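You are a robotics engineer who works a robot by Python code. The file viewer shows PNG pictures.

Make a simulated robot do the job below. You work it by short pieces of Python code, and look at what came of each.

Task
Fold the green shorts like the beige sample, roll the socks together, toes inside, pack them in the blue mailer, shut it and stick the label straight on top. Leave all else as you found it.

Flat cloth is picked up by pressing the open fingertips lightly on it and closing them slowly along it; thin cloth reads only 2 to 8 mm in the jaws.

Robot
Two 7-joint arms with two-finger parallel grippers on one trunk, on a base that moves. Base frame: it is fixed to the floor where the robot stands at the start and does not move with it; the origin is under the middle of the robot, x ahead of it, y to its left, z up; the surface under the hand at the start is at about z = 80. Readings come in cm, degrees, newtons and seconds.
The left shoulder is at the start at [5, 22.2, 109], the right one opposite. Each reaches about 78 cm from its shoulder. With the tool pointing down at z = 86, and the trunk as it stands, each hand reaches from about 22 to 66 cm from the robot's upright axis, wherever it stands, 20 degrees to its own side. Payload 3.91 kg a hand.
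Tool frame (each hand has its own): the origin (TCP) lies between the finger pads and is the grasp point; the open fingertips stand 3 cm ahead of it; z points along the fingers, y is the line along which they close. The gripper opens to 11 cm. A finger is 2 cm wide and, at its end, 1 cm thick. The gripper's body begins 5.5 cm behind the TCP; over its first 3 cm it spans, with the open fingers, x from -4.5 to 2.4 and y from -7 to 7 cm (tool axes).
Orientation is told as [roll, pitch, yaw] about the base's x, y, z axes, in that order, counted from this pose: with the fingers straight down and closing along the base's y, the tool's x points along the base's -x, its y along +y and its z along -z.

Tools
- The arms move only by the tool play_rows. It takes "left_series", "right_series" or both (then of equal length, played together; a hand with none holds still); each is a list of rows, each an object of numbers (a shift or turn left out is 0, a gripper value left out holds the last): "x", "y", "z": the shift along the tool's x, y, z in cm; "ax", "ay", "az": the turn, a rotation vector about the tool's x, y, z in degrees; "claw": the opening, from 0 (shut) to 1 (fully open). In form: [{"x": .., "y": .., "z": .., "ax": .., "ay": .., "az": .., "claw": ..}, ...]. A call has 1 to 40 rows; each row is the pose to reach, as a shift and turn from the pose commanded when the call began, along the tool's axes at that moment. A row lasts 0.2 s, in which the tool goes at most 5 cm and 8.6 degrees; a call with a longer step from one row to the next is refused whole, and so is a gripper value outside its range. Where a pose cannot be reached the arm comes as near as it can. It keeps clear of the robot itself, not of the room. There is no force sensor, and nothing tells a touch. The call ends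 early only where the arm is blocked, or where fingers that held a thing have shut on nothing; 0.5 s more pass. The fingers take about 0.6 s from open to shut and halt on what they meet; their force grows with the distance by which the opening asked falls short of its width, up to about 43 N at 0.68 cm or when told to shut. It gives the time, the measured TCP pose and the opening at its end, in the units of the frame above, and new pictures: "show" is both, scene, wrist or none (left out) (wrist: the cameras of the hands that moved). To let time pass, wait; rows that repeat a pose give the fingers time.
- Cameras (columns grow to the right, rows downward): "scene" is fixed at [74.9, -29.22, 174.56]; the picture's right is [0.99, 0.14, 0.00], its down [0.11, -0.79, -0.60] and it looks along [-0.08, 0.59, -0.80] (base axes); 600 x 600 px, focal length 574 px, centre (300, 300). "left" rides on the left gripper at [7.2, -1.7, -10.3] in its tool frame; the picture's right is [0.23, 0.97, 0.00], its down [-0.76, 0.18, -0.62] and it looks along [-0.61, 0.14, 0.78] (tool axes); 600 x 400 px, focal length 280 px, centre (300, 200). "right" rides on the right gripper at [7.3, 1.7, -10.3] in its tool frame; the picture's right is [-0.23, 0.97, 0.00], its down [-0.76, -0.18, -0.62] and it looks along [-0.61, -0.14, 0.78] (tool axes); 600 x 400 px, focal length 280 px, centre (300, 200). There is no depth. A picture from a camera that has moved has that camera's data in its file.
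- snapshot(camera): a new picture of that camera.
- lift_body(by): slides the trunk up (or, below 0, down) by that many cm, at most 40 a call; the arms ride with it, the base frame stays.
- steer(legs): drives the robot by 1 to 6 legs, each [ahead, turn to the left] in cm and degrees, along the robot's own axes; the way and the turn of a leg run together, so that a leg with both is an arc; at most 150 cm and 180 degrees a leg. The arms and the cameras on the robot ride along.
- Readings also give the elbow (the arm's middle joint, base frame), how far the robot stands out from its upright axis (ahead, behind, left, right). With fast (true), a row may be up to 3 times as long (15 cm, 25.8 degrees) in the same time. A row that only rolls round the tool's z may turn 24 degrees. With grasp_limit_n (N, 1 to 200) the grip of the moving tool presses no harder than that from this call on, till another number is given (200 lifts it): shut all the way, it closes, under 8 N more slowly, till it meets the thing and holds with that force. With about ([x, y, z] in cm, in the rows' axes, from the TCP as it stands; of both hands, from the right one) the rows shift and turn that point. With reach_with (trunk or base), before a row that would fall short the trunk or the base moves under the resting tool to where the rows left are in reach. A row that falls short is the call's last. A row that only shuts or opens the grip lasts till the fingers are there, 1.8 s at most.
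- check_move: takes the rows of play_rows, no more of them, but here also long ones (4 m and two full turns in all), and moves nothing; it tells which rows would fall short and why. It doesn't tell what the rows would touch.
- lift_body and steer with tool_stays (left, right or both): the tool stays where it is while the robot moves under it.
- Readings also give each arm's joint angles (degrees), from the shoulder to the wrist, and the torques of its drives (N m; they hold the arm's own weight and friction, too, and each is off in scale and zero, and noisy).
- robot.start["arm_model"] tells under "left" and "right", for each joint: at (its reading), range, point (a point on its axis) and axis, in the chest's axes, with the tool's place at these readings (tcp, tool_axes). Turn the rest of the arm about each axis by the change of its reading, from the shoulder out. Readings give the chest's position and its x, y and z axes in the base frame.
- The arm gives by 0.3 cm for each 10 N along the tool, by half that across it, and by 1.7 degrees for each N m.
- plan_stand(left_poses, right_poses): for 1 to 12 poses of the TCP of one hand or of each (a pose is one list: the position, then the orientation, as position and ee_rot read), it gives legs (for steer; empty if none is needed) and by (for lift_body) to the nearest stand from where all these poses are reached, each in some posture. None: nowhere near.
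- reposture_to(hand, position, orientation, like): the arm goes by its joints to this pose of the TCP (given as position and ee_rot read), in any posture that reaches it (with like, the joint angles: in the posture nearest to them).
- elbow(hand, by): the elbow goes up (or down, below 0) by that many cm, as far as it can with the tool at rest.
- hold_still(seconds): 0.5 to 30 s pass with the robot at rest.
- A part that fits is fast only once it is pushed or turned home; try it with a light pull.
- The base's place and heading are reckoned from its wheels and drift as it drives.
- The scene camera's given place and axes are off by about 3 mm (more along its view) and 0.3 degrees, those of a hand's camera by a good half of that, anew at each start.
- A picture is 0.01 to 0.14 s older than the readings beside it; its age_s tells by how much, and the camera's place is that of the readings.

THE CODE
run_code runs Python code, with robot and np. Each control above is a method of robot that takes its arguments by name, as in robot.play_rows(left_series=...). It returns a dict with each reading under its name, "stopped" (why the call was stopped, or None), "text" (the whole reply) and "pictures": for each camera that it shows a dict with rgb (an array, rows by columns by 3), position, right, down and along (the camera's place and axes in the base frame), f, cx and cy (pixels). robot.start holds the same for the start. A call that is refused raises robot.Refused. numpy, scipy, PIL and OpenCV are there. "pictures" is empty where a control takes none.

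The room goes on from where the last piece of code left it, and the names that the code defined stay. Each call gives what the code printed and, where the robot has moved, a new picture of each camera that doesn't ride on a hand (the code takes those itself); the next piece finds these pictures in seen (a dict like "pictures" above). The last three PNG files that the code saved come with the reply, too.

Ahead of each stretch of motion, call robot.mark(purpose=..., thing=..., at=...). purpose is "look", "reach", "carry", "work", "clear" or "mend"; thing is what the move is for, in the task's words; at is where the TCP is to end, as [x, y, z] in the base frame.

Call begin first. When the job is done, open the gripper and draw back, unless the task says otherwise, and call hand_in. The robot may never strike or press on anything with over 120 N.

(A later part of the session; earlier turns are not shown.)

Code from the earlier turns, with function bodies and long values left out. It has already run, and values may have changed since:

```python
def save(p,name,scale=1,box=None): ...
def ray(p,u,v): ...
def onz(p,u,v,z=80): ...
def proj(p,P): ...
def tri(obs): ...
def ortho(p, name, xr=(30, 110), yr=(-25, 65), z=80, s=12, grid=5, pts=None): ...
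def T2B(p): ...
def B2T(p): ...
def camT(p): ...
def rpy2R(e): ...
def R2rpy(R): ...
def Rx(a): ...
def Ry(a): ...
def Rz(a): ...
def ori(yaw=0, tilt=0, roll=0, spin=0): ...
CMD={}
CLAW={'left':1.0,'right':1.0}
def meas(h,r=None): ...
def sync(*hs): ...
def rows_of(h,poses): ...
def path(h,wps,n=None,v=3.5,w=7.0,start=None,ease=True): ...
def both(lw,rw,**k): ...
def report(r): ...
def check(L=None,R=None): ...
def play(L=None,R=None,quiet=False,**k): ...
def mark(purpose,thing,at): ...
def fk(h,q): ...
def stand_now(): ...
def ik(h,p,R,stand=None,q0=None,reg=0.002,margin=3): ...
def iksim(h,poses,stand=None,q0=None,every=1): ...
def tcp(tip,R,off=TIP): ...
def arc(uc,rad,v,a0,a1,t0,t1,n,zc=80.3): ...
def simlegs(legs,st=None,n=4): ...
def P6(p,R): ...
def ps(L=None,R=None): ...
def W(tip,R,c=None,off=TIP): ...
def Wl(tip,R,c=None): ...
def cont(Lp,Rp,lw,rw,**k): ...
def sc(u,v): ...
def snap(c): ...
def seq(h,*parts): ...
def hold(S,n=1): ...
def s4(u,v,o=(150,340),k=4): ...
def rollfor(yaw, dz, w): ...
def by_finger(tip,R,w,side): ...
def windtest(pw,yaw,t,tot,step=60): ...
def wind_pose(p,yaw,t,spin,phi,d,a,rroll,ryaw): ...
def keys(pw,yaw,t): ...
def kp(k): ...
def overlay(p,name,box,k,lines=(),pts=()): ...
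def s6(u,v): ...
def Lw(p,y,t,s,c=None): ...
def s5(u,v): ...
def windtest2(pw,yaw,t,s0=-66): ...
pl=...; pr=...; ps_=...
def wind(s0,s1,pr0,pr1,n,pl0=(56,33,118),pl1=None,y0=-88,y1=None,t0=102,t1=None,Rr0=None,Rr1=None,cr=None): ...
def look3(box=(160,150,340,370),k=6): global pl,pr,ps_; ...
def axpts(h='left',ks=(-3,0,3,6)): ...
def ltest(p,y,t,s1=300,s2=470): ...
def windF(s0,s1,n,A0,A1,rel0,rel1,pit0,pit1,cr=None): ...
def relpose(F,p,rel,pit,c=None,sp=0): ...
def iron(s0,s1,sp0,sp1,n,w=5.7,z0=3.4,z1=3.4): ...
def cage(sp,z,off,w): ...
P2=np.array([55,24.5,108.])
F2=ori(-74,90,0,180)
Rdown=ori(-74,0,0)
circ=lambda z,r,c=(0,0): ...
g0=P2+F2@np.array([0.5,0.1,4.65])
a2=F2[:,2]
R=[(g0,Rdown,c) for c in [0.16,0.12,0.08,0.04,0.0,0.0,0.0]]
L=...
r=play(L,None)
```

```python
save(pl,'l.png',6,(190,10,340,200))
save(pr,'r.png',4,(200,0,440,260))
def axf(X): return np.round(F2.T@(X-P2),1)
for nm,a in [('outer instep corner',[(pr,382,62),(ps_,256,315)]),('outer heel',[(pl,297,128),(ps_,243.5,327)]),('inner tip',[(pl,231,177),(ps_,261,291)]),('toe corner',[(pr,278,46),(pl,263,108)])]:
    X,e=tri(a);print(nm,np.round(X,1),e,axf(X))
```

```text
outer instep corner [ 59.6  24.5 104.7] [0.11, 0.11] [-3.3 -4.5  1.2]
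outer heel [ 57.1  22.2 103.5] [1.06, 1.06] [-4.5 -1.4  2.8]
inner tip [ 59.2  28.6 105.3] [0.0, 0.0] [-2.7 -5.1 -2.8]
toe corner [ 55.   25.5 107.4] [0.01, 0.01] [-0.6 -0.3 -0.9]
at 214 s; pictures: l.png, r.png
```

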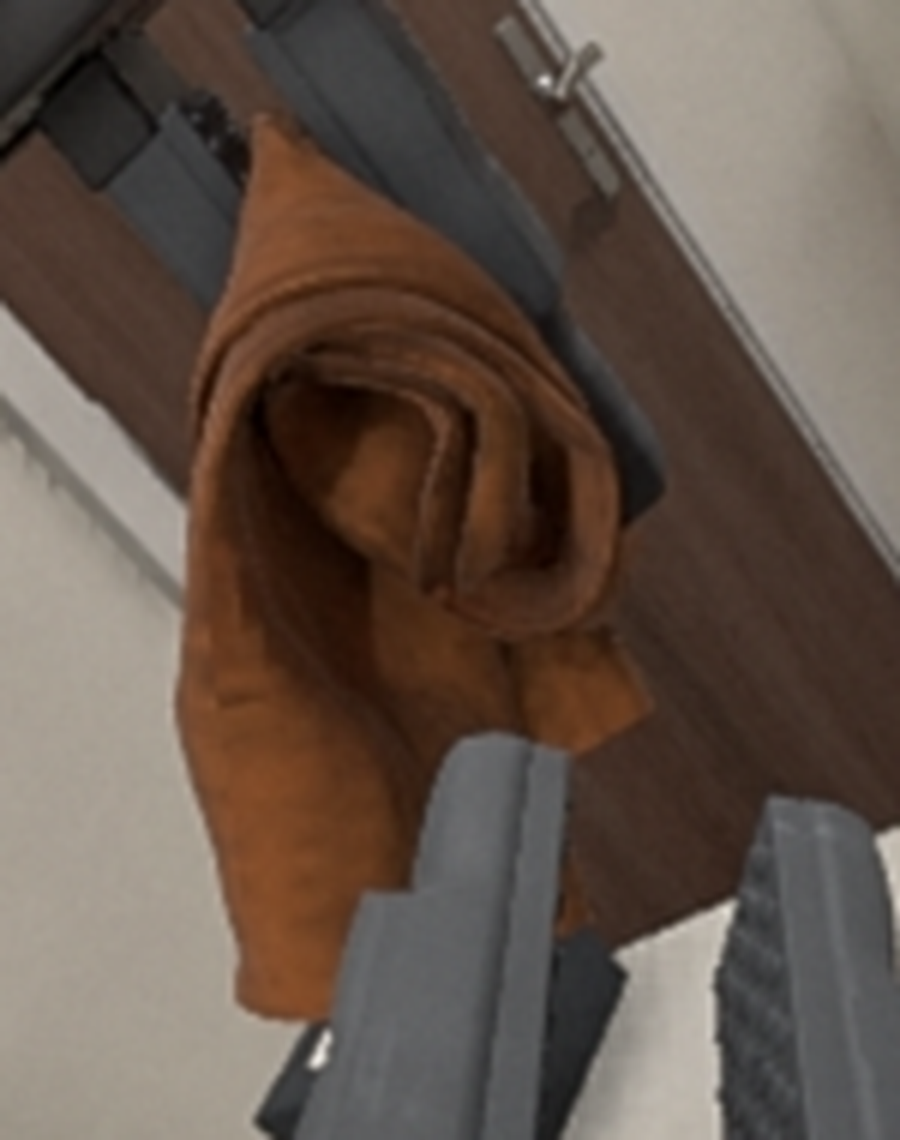

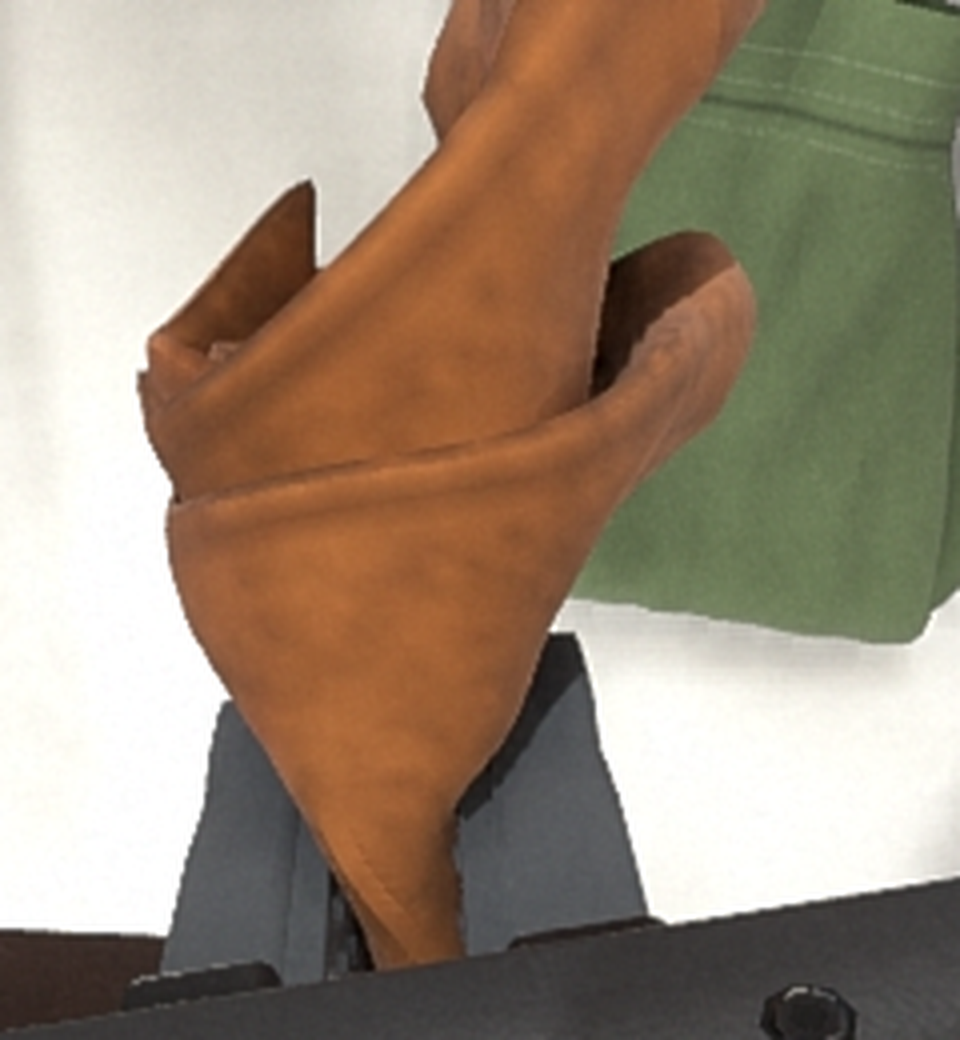

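```python
AX=np.array([0,0,0.5])
def Rax(p,roll,c=None,yaw=-88): 
    Rm=ori(yaw,0,roll);return (np.array(p,float)-Rm@AX,Rm,c)
Rs=seq('right',([Rax([48,18,97],-25,yaw=-82),Rax([44.5,17,87.5],-50)],dict(n=12)),([Rax([46,17,85],-50),Rax([48.5,17,83.3],-48),Rax([49.3,17,83.2],-30),Rax([49.5,17,83.2],-12)],dict(n=14)))
pl0=CMD['left'][0]
Ls,_=wind(410,106,[0,0,0],[0,0,0],20,pl0=pl0,pl1=(54,42,106),y0=-74,t0=90)
Lq=path('left',[([62,44,103],ori(0,0,-45),0.0),([73.2,45.3,99],ori(0,0),0.0)],start=(Ls[-1][0],Ls[-1][1],CLAW['left']),w=7.5)
print(len(Rs),len(Ls),len(Lq))
Lall=Ls+Lq;Rall=Rs+[Rs[-1]]*(len(Lall)-len(Rs))
r=check(Lall,Rall)
q=iksim('right',Rs[::3]+[Rs[-1]])
q=iksim('left',Lall,every=4)
```

```text
26 20 16
left hand would fall short: row 28, 29, 30, 31, 32, 33, 34, 35, 36 (row 28: joint 3, 7 at its end (1 is at the shoulder); short by 0.4 cm and 3.0 degrees; another posture of the arm reaches the last pose; with reach_with the robot looks for a place from which the rows are in reach)
right 0 [ 55.8  19.9 108. ] [110  38 -99 124 -74  84 -18] 0.0 0.0 elb [ 53.  -9. 129.] wr [ 56.  20. 127.]
right 1 [ 51.   18.8 102.2] [ 103   38 -105  126  -72   81  -13] 0.0 0.0 elb [ 54.  -9. 126.] wr [ 56.  20. 121.]
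right 2 [47.4 17.8 95.7] [  92   38 -111  122  -70   78  -15] 0.0 0.0 elb [ 55.  -9. 121.] wr [ 57.  19. 112.]
right 3 [45.2 17.1 89.5] [  79   36 -114  110  -64   78  -24] 0.0 0.0 elb [ 55.  -8. 116.] wr [ 59.  18. 103.]
right 4 [45.  17.  87.4] [  75   34 -115  104  -62   79  -28] 0.0 0.0 elb [ 54.  -7. 114.] wr [ 60.  18. 100.]
right 5 [48.7 17.  83.7] [  72   30 -115   92  -63   80  -35] 0.0 0.0 elb [ 55.  -5. 112.] wr [63. 18. 96.]
right 6 [49.5 17.  83.6] [  76   33 -116  101  -73   72  -27] 0.0 0.0 elb [ 55.  -7. 114.] wr [61. 17. 99.]
right 7 [49.6 17.  83.6] [  79   36 -118  111  -88   66  -15] 0.0 0.0 elb [ 54.  -8. 115.] wr [ 57.  17. 101.]
right 8 [49.6 17.  83.7] [  79   37 -119  119 -103   64   -3] 0.0 0.0 elb [ 54.  -8. 116.] wr [ 54.  17. 102.]
right 9 [49.6 17.  83.7] [  79   37 -119  119 -104   64   -3] 0.0 0.0 elb [ 54.  -8. 116.] wr [ 54.  17. 102.]
left 0 [ 50.6  33.7 105.8] [  22   62  -56  137  -38   13 -139] 0.0 0.0 elb [ 30.  77. 107.] wr [ 45.  52. 106.]
left 4 [ 51.3  35.4 105.8] [  30   67  -64  135  -12   14 -103] 0.0 0.0 elb [ 31.  78. 110.] wr [ 46.  54. 106.]
left 8 [ 52.1  37.3 105.9] [ 45  72 -80 134  10  19 -50] 0.0 0.0 elb [ 31.  79. 114.] wr [ 47.  56. 106.]
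left 12 [ 52.9  39.3 105.9] [ 63  75 -97 131  20  25  14] 0.0 0.0 elb [ 32.  79. 116.] wr [ 48.  58. 106.]
left 16 [ 53.7  41.3 106. ] [  79   76 -113  129   24   31   84] 0.0 0.0 elb [ 32.  80. 119.] wr [ 48.  60. 106.]
left 20 [ 54.1  42.1 105.9] [  86   76 -120  127   23   32  113] 0.0 0.0 elb [ 32.  80. 119.] wr [ 49.  60. 106.]
left 24 [ 57.7  43.1 104.6] [ 118   65 -142  122   -1   28  153] 0.0 0.0 elb [ 36.  78. 126.] wr [ 55.  60. 112.]
left 26 [ 60.3  43.7 103.6] [ 122   53 -144  113  -10   34  169] 0.24 1.6 elb [ 40.  75. 130.] wr [ 59.  59. 115.]
left 27 [ 61.7  43.9 103.1] [ 120   47 -144  107   -9   39  169] 0.71 5.3 elb [ 43.  73. 130.] wr [ 62.  59. 115.]
left 28 [ 63.2  44.2 102.6] [ 119   43 -144  101  -10   42  169] 1.13 9.2 elb [ 44.  71. 131.] wr [ 64.  58. 115.]
left 29 [ 64.8  44.4 102. ] [ 118   39 -144   96  -12   44  169] 1.51 13.2 elb [ 46.  70. 131.] wr [ 67.  57. 115.]
left 30 [ 66.5  44.6 101.4] [ 117   34 -144   90  -15   47  169] 1.89 17.0 elb [ 47.  68. 131.] wr [ 69.  57. 115.]
left 31 [ 68.4  44.9 100.7] [ 115   30 -144   83  -17   51  169] 2.31 20.6 elb [ 49.  66. 131.] wr [ 71.  56. 116.]
left 32 [ 70.3  45.1 100. ] [ 113   25 -144   74  -20   56  169] 2.83 23.7 elb [ 51.  64. 130.] wr [ 74.  55. 116.]
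left 33 [71.9 45.2 99.5] [ 110   20 -144   65  -23   61  169] 3.34 25.6 elb [ 52.  62. 129.] wr [ 76.  54. 116.]
left 34 [72.9 45.3 99.1] [ 108   16 -144   58  -24   65  169] 3.77 26.4 elb [ 53.  60. 128.] wr [ 78.  53. 116.]
left 35 [73.2 45.3 99. ] [ 107   14 -144   55  -25   67  169] 3.95 26.6 elb [ 53.  59. 128.] wr [ 79.  53. 116.]
at 214 s; pictures: scene
```

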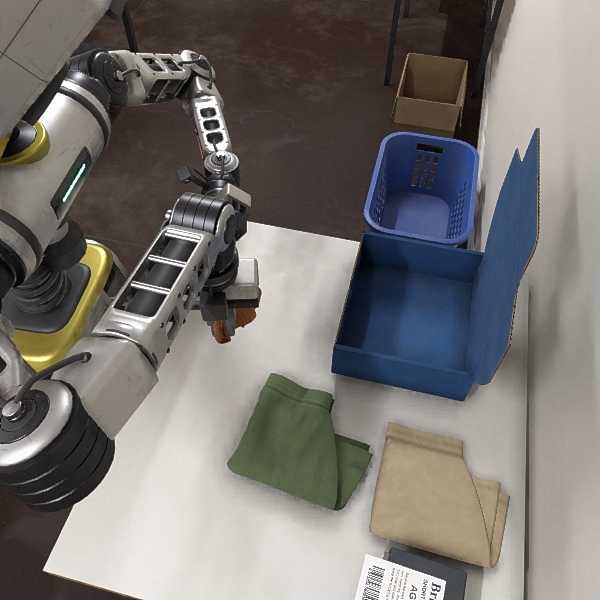

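```python
for name,(p1,y1,t1,s1) in {'a':((58,38,105),-45,75,135),'b':((58,38,105),-40,80,130),'c':((56,38,104),-50,70,140)}.items():
    La_,_=wind(410,395,[0,0,0],[0,0,0],6,pl0=pl0,pl1=p1,y0=-74,t0=90,y1=y1,t1=t1)
    Lb_,_=wind(395,s1,[0,0,0],[0,0,0],17,pl0=p1,pl1=(62,41,104),y0=y1,t0=t1)
    Lq=path('left',[([73.2,45.3,99],ori(0,0),0.0)],start=(Lb_[-1][0],Lb_[-1][1],CLAW['left']),w=7.5)
    Lall=La_+Lb_+Lq;print(name,len(Lall))
    r=check(Lall,None)
    q=iksim('left',Lall,every=6)
```

```text
a 36
every row is in reach
left 0 [ 51.4  34.1 105.7] [  25   64  -60  138  -40    8 -138] 0.0 0.0 elb [ 31.  77. 108.] wr [ 45.  52. 106.]
left 4 [ 57.2  37.5 105.1] [  58   67  -89  141  -15  -23 -137] 0.42 0.9 elb [ 35.  78. 114.] wr [ 45.  52. 109.]
left 5 [ 58.  38. 105.] [  62   66  -92  141  -13  -27 -136] 0.5 1.0 elb [ 36.  78. 115.] wr [ 46.  51. 110.]
left 6 [ 58.1  38.  105. ] [  63   66  -93  141  -13  -27 -131] 0.46 0.9 elb [ 36.  78. 115.] wr [ 46.  51. 110.]
left 7 [ 58.2  38.2 104.9] [  62   66  -92  141  -12  -27 -122] 0.35 0.7 elb [ 35.  78. 115.] wr [ 46.  51. 110.]
left 12 [ 59.6  39.2 104.6] [ 40  66 -67 139   6 -24 -55] 0.0 0.0 elb [ 33.  78. 111.] wr [ 47.  52. 110.]
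left 18 [ 61.2  40.4 104.2] [ 16  57 -38 135  37 -27  14] 0.0 0.0 elb [ 30.  75. 105.] wr [ 48.  53. 109.]
left 24 [ 62.8  41.3 103.6] [ 13  48 -27 132  51 -41  47] 0.0 0.0 elb [ 30.  73. 102.] wr [ 50.  54. 110.]
left 30 [ 69.2  43.8 100.8] [ 50  35 -44 107  61 -89  48] 0.0 0.0 elb [ 44.  68. 106.] wr [ 63.  50. 118.]
left 35 [73.2 45.3 99. ] [  65   21  -55   77   61 -107   40] 0.0 0.0 elb [ 51.  62. 110.] wr [ 73.  45. 118.]
b 37
every row is in reach
left 0 [ 51.4  34.1 105.7] [  24   63  -58  138  -39    8 -139] 0.0 0.0 elb [ 30.  77. 108.] wr [ 45.  52. 106.]
left 3 [ 55.8  36.7 105.2] [  37   66  -72  141  -28  -18 -137] 0.32 0.7 elb [ 32.  77. 110.] wr [ 44.  51. 107.]
left 4 [ 57.2  37.5 105.1] [  41   65  -76  141  -26  -26 -135] 0.59 1.2 elb [ 33.  77. 110.] wr [ 44.  51. 107.]
left 5 [ 58.  38. 105.] [  44   64  -79  141  -25  -31 -132] 0.7 1.3 elb [ 34.  77. 111.] wr [ 44.  50. 108.]
left 6 [ 58.1  38.  105. ] [  46   64  -81  141  -26  -32 -127] 0.66 1.3 elb [ 34.  77. 111.] wr [ 44.  50. 108.]
left 7 [ 58.2  38.2 104.9] [  46   64  -80  141  -25  -32 -117] 0.55 1.1 elb [ 34.  77. 111.] wr [ 44.  50. 108.]
left 8 [ 58.5  38.4 104.9] [  44   64  -78  141  -23  -31 -102] 0.38 0.7 elb [ 34.  77. 111.] wr [ 45.  51. 108.]
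left 12 [ 59.6  39.2 104.6] [ 26  62 -57 140  -8 -27 -47] 0.0 0.0 elb [ 31.  76. 108.] wr [ 45.  51. 108.]
left 18 [ 61.2  40.4 104.2] [  4  48 -28 136  29 -28  16] 0.0 0.0 elb [ 27.  72. 101.] wr [ 47.  52. 107.]
left 24 [ 62.7  41.3 103.7] [  2  37 -18 134  45 -42  45] 0.0 0.0 elb [27. 68. 97.] wr [ 49.  53. 109.]
left 30 [ 68.6  43.5 101.1] [ 41  33 -34 112  55 -89  48] 0.0 0.0 elb [ 42.  67. 103.] wr [ 61.  51. 117.]
left 36 [73.2 45.3 99. ] [  62   19  -49   77   55 -111   38] 0.0 0.0 elb [ 51.  61. 109.] wr [ 73.  45. 118.]
c 35
every row is in reach
left 0 [ 51.2  34.1 105.6] [  26   64  -61  138  -40    8 -137] 0.0 0.0 elb [ 31.  77. 109.] wr [ 45.  52. 106.]
left 3 [ 54.4  36.7 104.5] [  63   69  -96  141  -20  -13 -137] 0.47 1.1 elb [ 34.  78. 115.] wr [ 45.  52. 109.]
left 4 [ 55.4  37.5 104.2] [  73   68 -104  141  -13  -18 -136] 0.78 1.8 elb [ 35.  78. 117.] wr [ 45.  52. 109.]
left 5 [ 56.  38. 104.] [  79   67 -109  141  -11  -21 -134] 0.92 2.0 elb [ 36.  78. 118.] wr [ 46.  52. 110.]
left 6 [ 56.1  38.  104. ] [  81   67 -111  141  -12  -21 -129] 0.87 1.9 elb [ 36.  78. 118.] wr [ 46.  52. 110.]
left 7 [ 56.3  38.2 104. ] [  80   67 -111  141  -11  -21 -119] 0.73 1.6 elb [ 36.  78. 118.] wr [ 46.  52. 110.]
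left 8 [ 56.7  38.4 104. ] [  79   68 -108  141   -8  -21 -106] 0.5 1.1 elb [ 36.  78. 118.] wr [ 46.  52. 110.]
left 12 [ 58.4  39.2 104. ] [ 64  69 -91 139  10 -21 -54] 0.0 0.0 elb [ 35.  78. 116.] wr [ 47.  53. 110.]
left 18 [ 60.9  40.4 104. ] [ 43  67 -65 134  40 -21  19] 0.0 0.0 elb [ 33.  78. 112.] wr [ 49.  54. 110.]
left 24 [ 63.   41.4 103.6] [ 40  63 -55 130  57 -31  52] 0.0 0.0 elb [ 34.  77. 110.] wr [ 52.  54. 112.]
left 30 [ 69.9  44.  100.5] [ 67  40 -65 102  73 -82  49] 0.0 0.0 elb [ 46.  70. 113.] wr [ 65.  49. 118.]
left 34 [73.2 45.3 99. ] [ 75  26 -72  77  74 -98  44] 0.0 0.0 elb [ 51.  64. 115.] wr [ 73.  45. 118.]
at 214 s; pictures: scene
```

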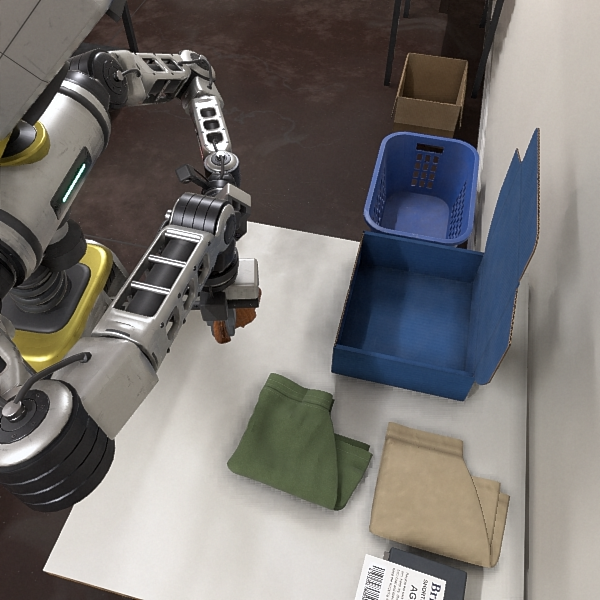

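```python
p1=(60,37.5,105)
La_,_=wind(410,395,[0,0,0],[0,0,0],7,pl0=pl0,pl1=p1,y0=-74,t0=90,y1=-45,t1=75)
Lb_,_=wind(395,135,[0,0,0],[0,0,0],19,pl0=p1,pl1=(62,41,104),y0=-45,t0=75)
Lall=La_+Lb_
r=check(Lall,Rs)
if 'every row' in r['text']:
    mark('work','sock roll',Rs[-1][0])
    try:
        r=play(Lall,Rs);look3((130,280,330,480),6)
    except robot.Refused as e: print(e)
```

```text
every row is in reach
row 10 steps farther than a row can; nothing moved
at 214 s; pictures: scene
```

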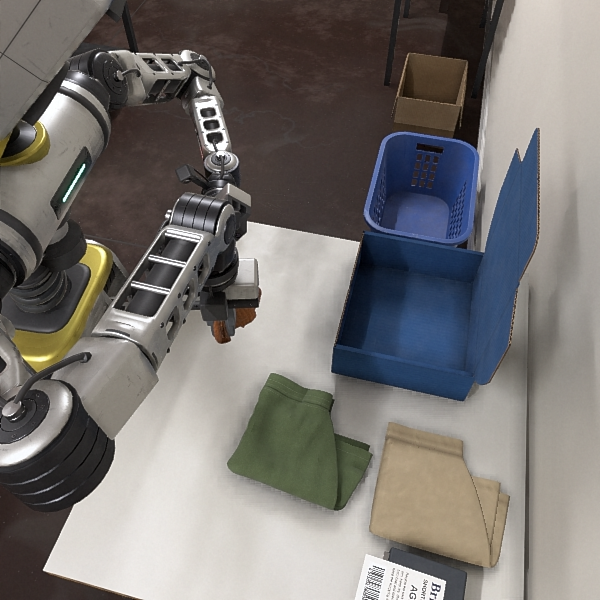

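```python
p1=(61,39,104.5)
La_,_=wind(410,385,[0,0,0],[0,0,0],8,pl0=pl0,pl1=p1,y0=-74,t0=90,y1=-45,t1=75)
Lb_,_=wind(385,135,[0,0,0],[0,0,0],18,pl0=p1,y0=-45,t0=75)
Lall=La_+Lb_
r=check(Lall,Rs)
if 'every row' in r['text']:
    try:
        r=play(Lall,Rs);look3((130,280,330,480),6)
    except robot.Refused as e: print(e)
```

```text
every row is in reach
left T [ 61.06  38.98 104.48] err [ 0.06 -0.02 -0.02] rot err 0.5 z [ 0.68 -0.68 -0.27] w 1.62 q [4.3, 37.5, -20.9, 136.2, 46.9, -43.5, 41.0] elb [28. 68. 97.]
right T [49.59 16.94 83.74] err [-0.01 -0.07  0.05] rot err 0.2 z [-0.21 -0.   -0.98] w 0.97 q [82.7, 35.8, -123.3, 119.5, -102.4, 61.1, -2.2] elb [ 55.  -8. 117.]
base T [22.1 28.1] hd 4.2 chest z 121.13 out [43.0, 29.0, 47.0, 45.0] stopped None t 219.3
at 220 s; pictures: scene, s.png, r.png, l.png
```

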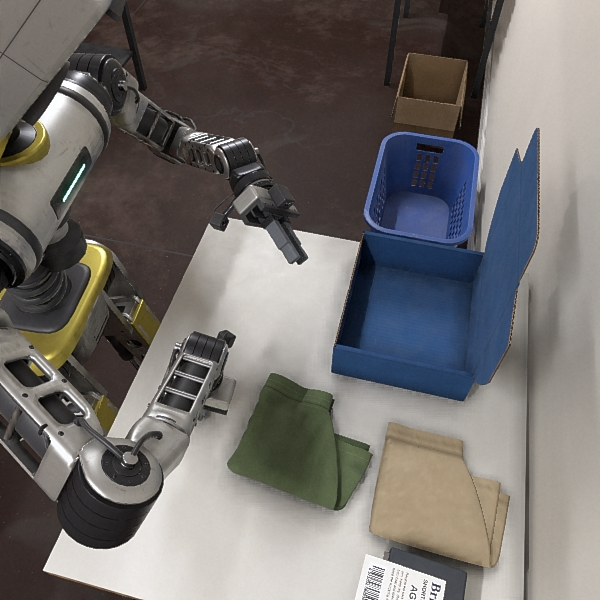

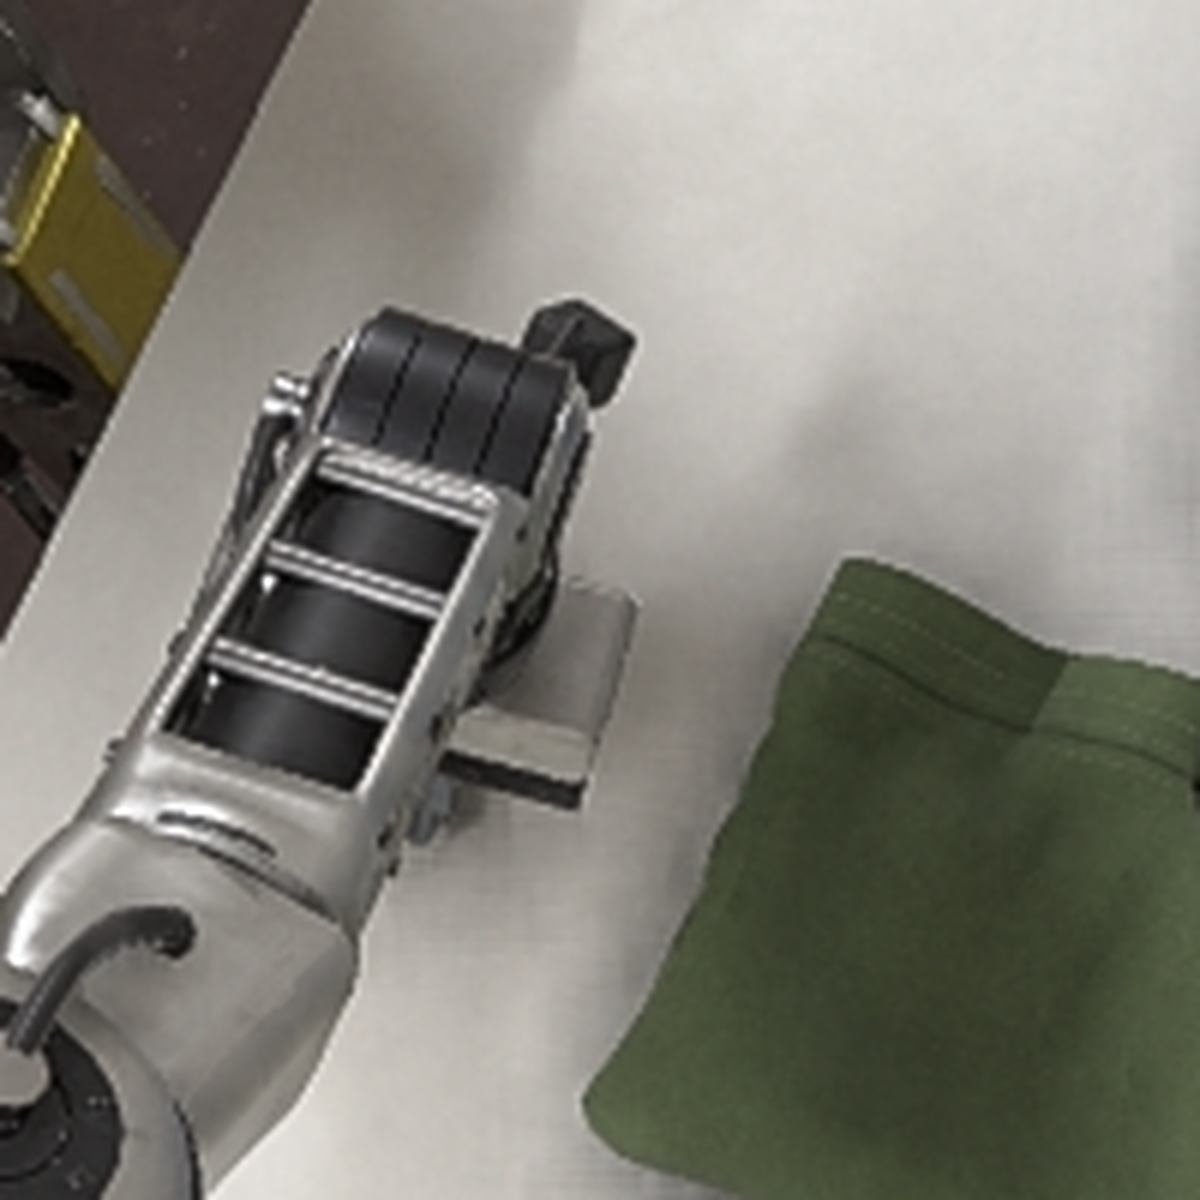

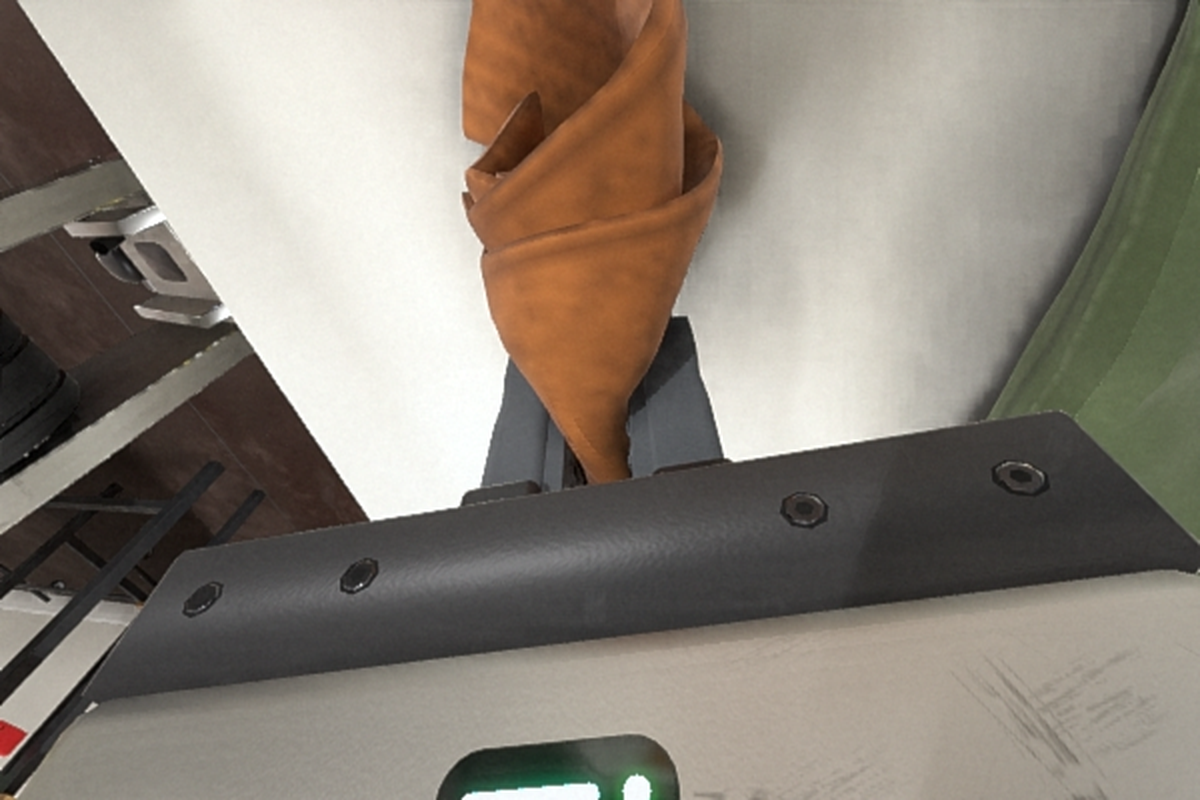

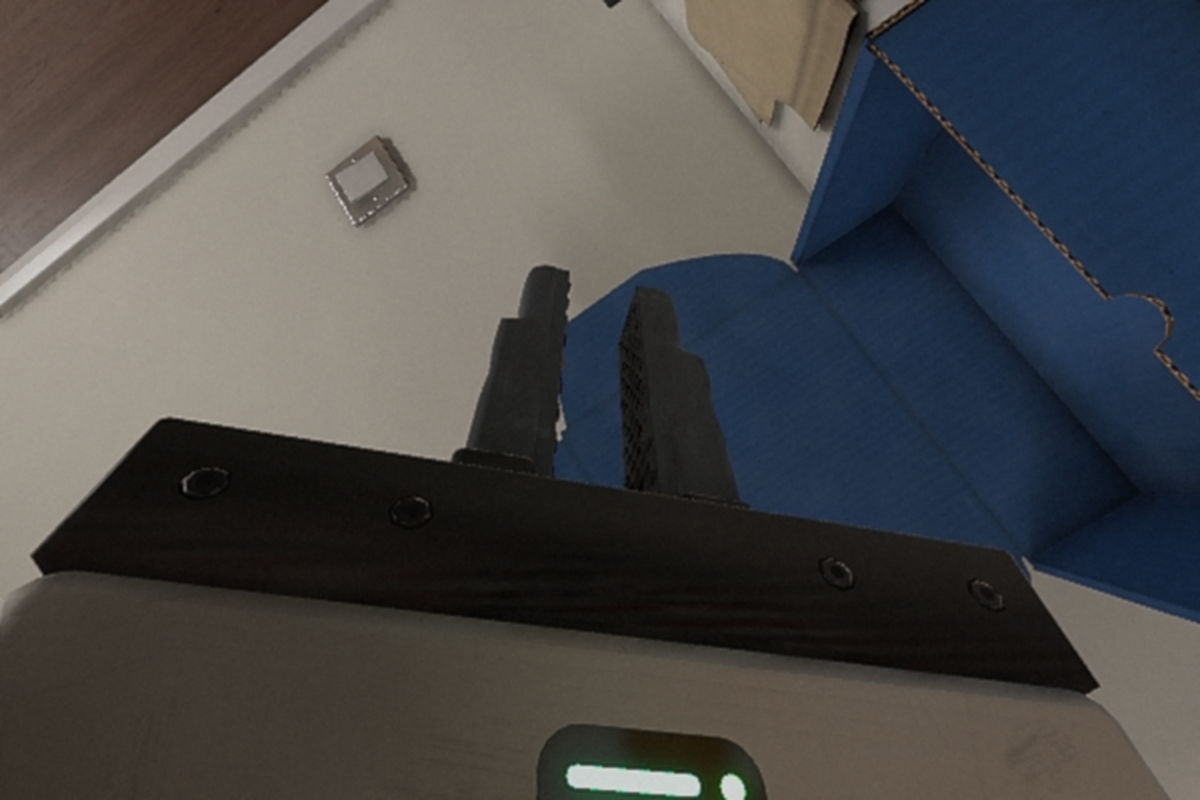

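```python
pe,Re=CMD['right']
mark('clear','sock roll',[50.5,18.5,93])
R=[(pe,Re,c) for c in (0.12,0.18,0.25,0.33,0.42,0.52,0.62)]
R+=path('right',[(pe+np.array([0.8,0,4]),Re,0.68),([50.5,18.5,93],ori(-88,0,-4),0.68)],start=(pe,Re,0.62),n=6)
r=play(None,R);look3((130,280,330,480),6)
```

```text
left T [ 61.08  38.97 104.48] err [ 0.08 -0.03 -0.02] rot err 0.4 z [ 0.68 -0.68 -0.26] w 1.62 q [4.4, 37.5, -20.9, 136.3, 46.9, -43.6, 41.0] elb [28. 68. 97.]
right T [50.52 18.43 93.07] err [ 0.02 -0.07  0.07] rot err 0.3 z [-0.06 -0.   -1.  ] w 7.5 q [95.5, 36.7, -117.1, 131.8, -99.0, 69.0, 7.3] elb [ 55.  -8. 123.]
base T [22.1 28.1] hd 4.2 chest z 121.05 out [43.0, 29.0, 47.0, 46.0] stopped None t 233.4
at 233 s; pictures: scene, s.png, r.png, l.png
```

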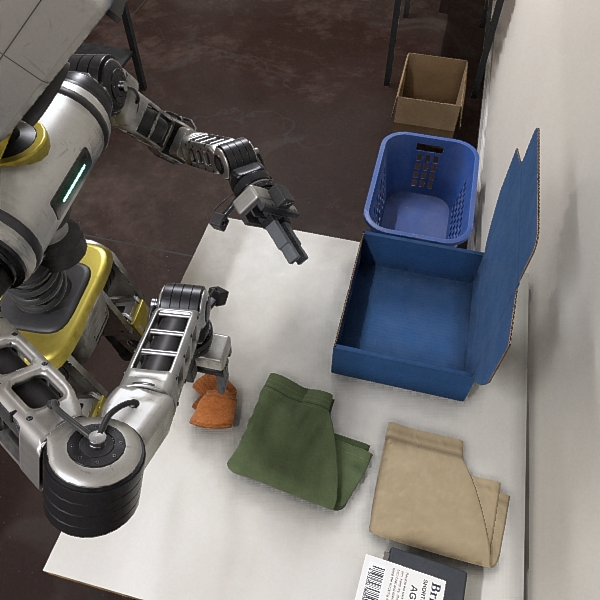

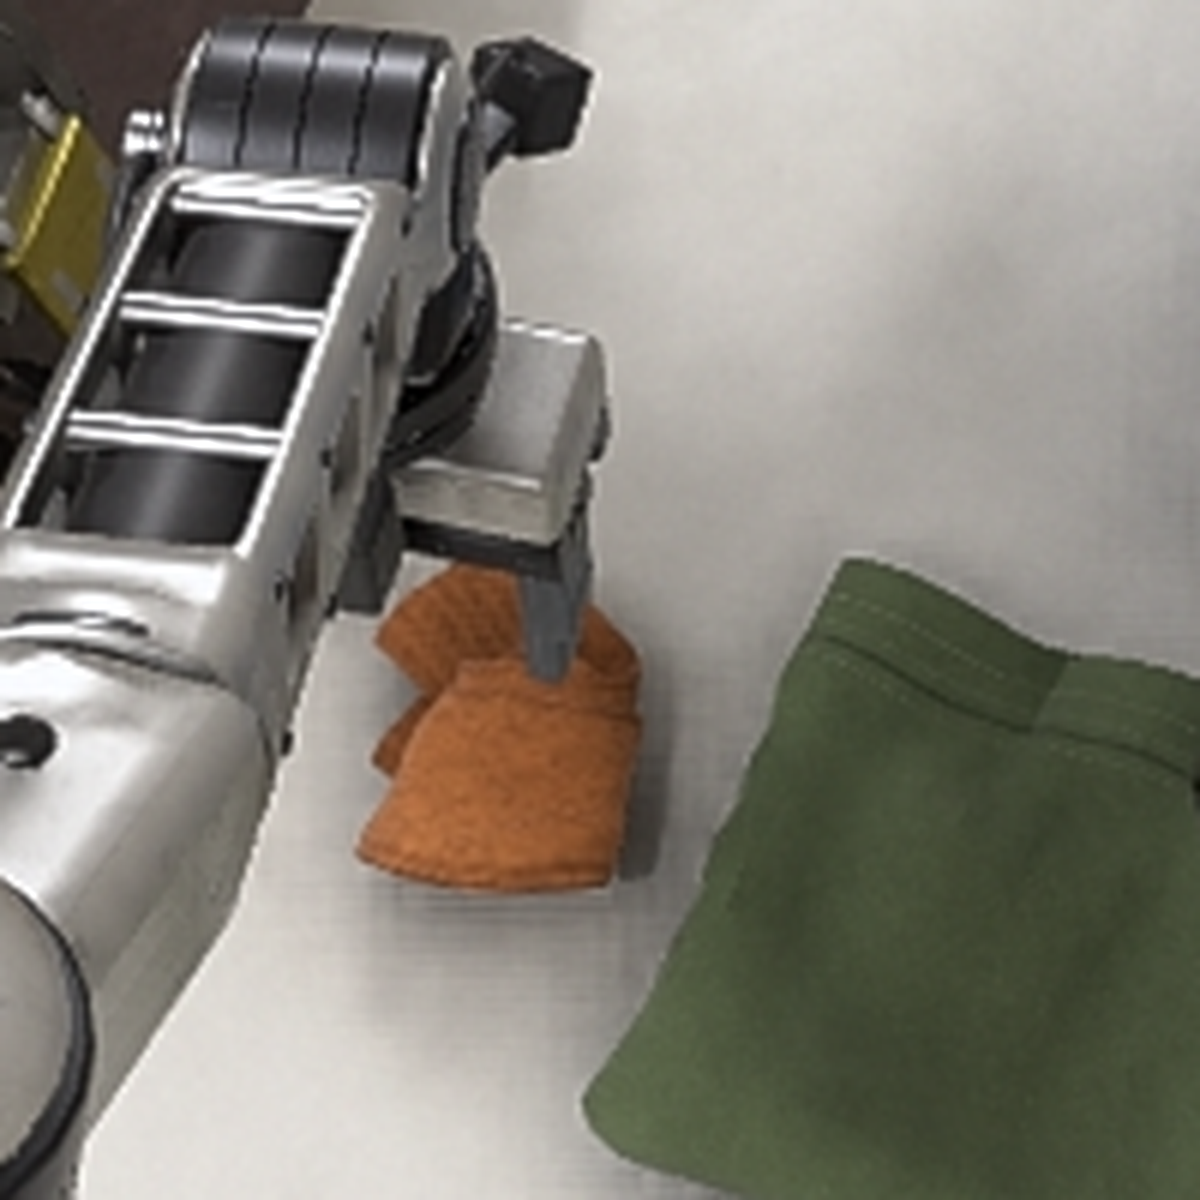

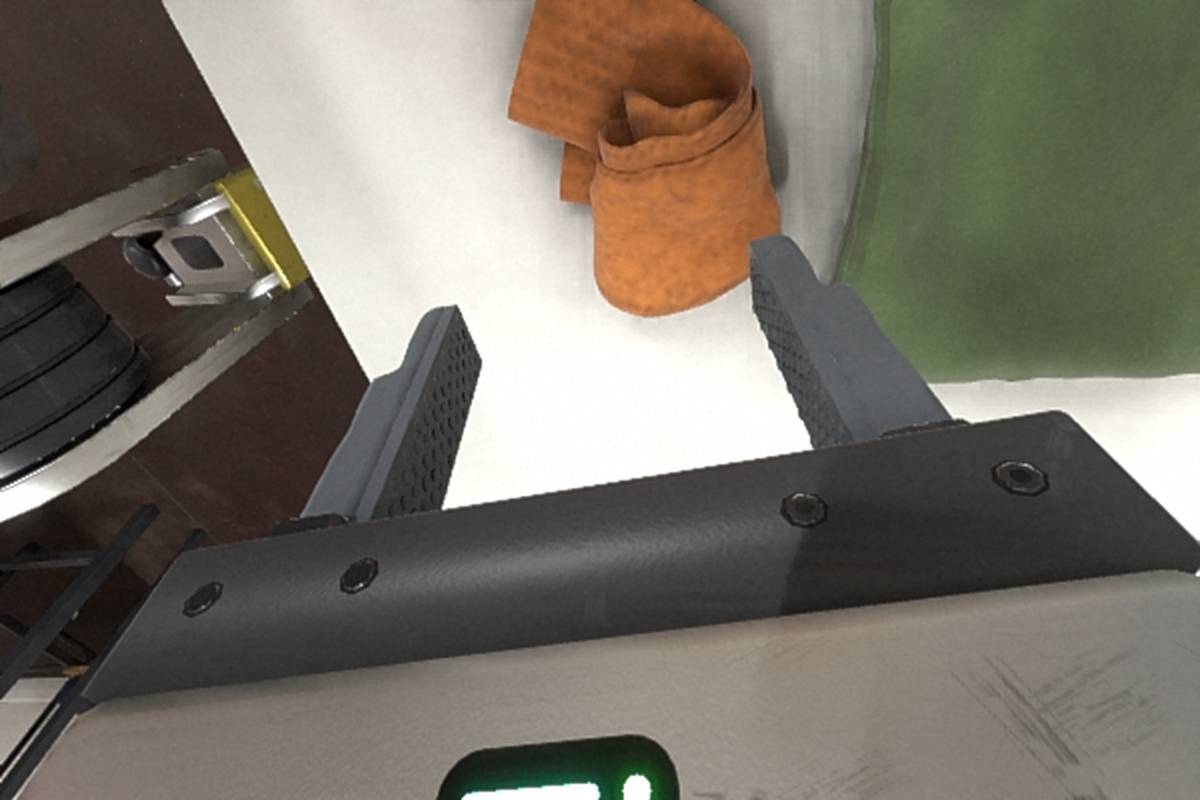

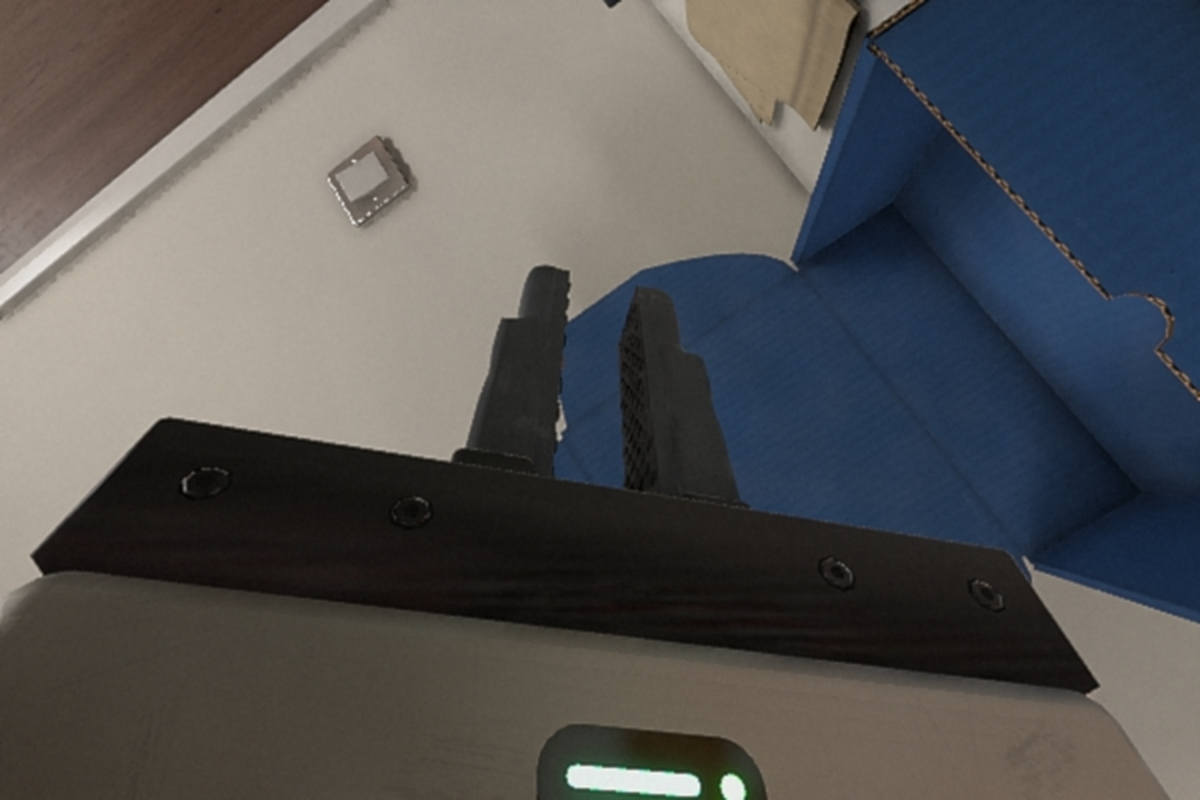

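```python
def o(p,u,v,z): return np.round(onz(p,u,v,z),1)
print('inner cuff heel corner',o(pr,254,59,80.3),o(ps_,130+375/6,280+638/6,80.3))
print('outer cuff heel corner',o(pr,280,100,80.3),o(ps_,130+373/6,280+762/6,80.3))
print('inner cuff instep corner',o(ps_,130+455/6,280+562/6,80.3))
for nm,a in [('top instep left',[(pr,300,78),(ps_,130+462/6,280+662/6)]),('instep right',[(pr,376,45),(ps_,130+638/6,280+690/6)]),('heel left',[(pr,310,153),(ps_,130+358/6,280+853/6)]),('heel right',[(pr,390,115),(ps_,130+610/6,280+882/6)])]:
    X,e=tri(a);print(nm,np.round(X,1),e)
save(pr,'r.png',5,(230,0,420,190))
```

```text
inner cuff heel corner [46.8 21.7 80.3] [46.4 22.4 80.3]
outer cuff heel corner [48.  18.3 80.3] [47.8 18.5 80.3]
inner cuff instep corner [47.9 25.6 80.3]
top instep left [50.3 20.7 83.8] [0.02, 0.02]
instep right [55.4 21.5 82.9] [0.04, 0.04]
heel left [49.6 14.5 83.1] [0.34, 0.34]
heel right [56.4 16.  81.7] [0.19, 0.19]
at 233 s; pictures: r.png
```

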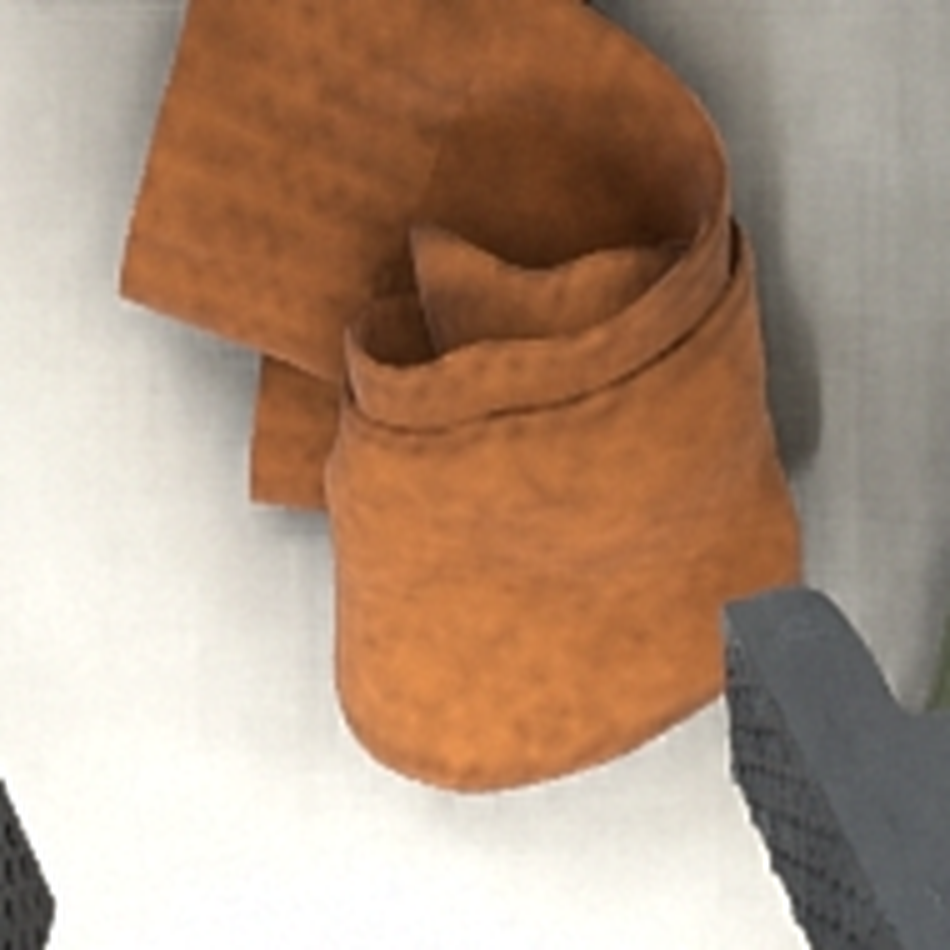

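```python
ortho(ps_,'a.png',(42,88),(0,34),81,24)
ortho(ps_,'b.png',(62,104),(24,68),89.3,22)
```

```text
at 233 s; pictures: a.png, b.png
```

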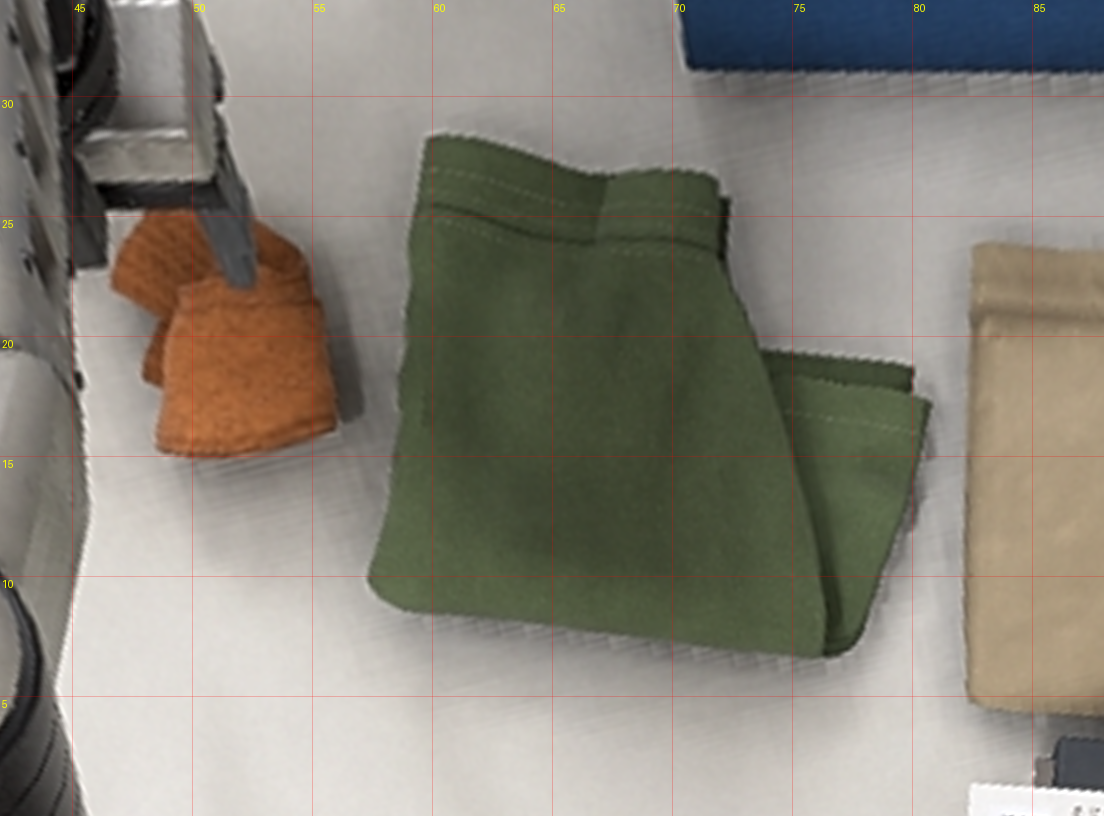

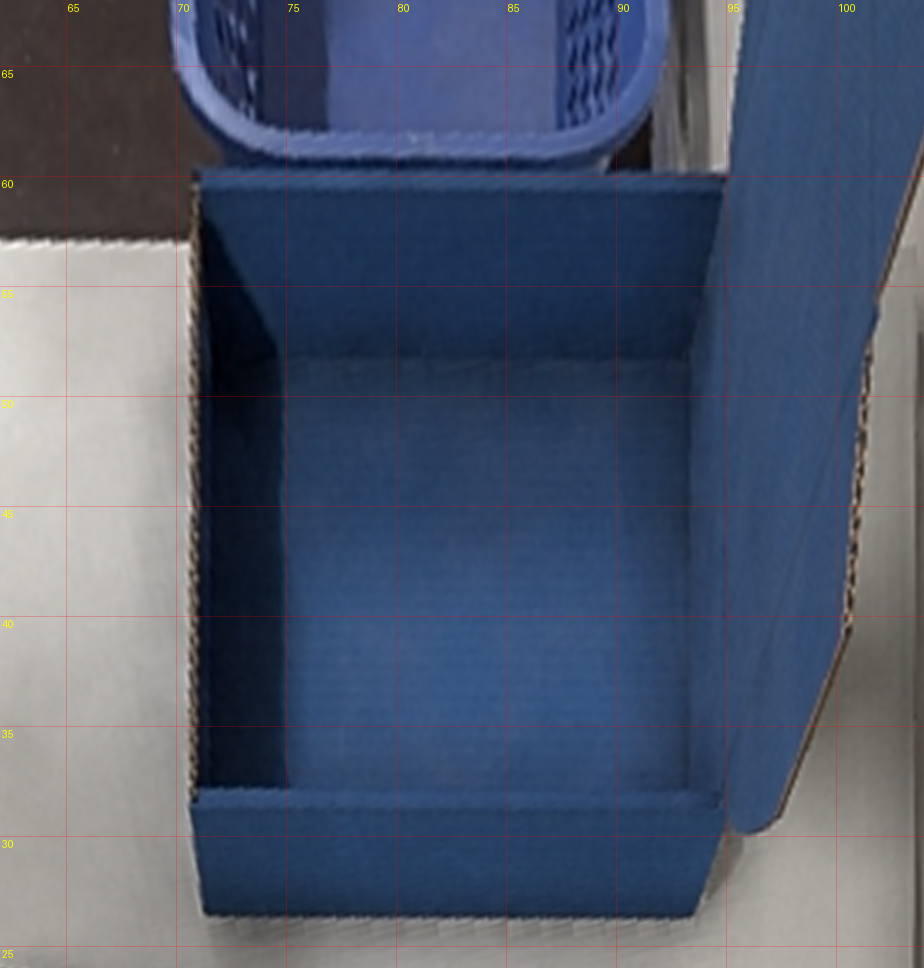

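```python
Lq=seq('left',([([70,44.5,99],ori(-5,20,-10),0.4),([73.6,45.7,95.5],ori(0,0),0.55),([73.6,45.7,88.7],ori(0,0),0.55)],dict(w=7.5)))
Rq=path('right',[([62,12,95],ori(-135,0),0.5),([73.5,8.0,93],ori(-186,0),0.42)],n=len(Lq))
print(len(Lq))
Lpull=path('left',[([51.6,45.7,88.7],ori(0,0),None)],start=Lq[-1],n=14)
r=check(Lq+Lpull,Rq+[Rq[-1]]*14)
q=iksim('right',Rq,every=5)
if 'every row' in r['text']:
    mark('reach','blue mailer',[73.6,45.7,88.7])
    r=play(Lq,Rq);look3((200,120,560,480),3)
```

```text
16
every row is in reach
right 0 [50.8 18.3 93.1] [  96   37 -117  131  -99   69    7] 0.0 0.0 elb [ 55.  -8. 123.] wr [ 52.  18. 112.]
right 5 [58.8 13.5 94.8] [  99   47 -116  122  -94   70   19] 0.0 0.0 elb [ 52. -13. 124.] wr [ 59.  13. 114.]
right 10 [67.7  9.7 94.5] [  98   47 -115  102  -89   70   39] 0.0 0.0 elb [ 52. -12. 123.] wr [ 68.  10. 114.]
right 15 [73.5  8.  93. ] [  94   42 -114   86  -85   69   53] 0.0 0.0 elb [ 54. -10. 122.] wr [ 73.   8. 112.]
left T [73.66 45.66 88.61] err [ 0.06 -0.04 -0.09] rot err 0.4 z [-0.01 -0.   -1.  ] w 6.11 q [54.0, 17.8, -52.5, 69.2, 49.5, -97.6, 32.8] elb [ 49.  60. 105.]
right T [73.55  7.97 93.13] err [ 0.05 -0.03  0.13] rot err 0.3 z [ 0.  0. -1.] w 4.68 q [93.9, 41.7, -113.3, 85.4, -85.0, 69.5, 52.3] elb [ 53. -10. 122.]
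base T [22.1 28.1] hd 4.2 chest z 121.2 out [60.0, 29.0, 37.0, 48.0] stopped None t 237.1
at 237 s; pictures: scene, s.png, r.png, l.png
```

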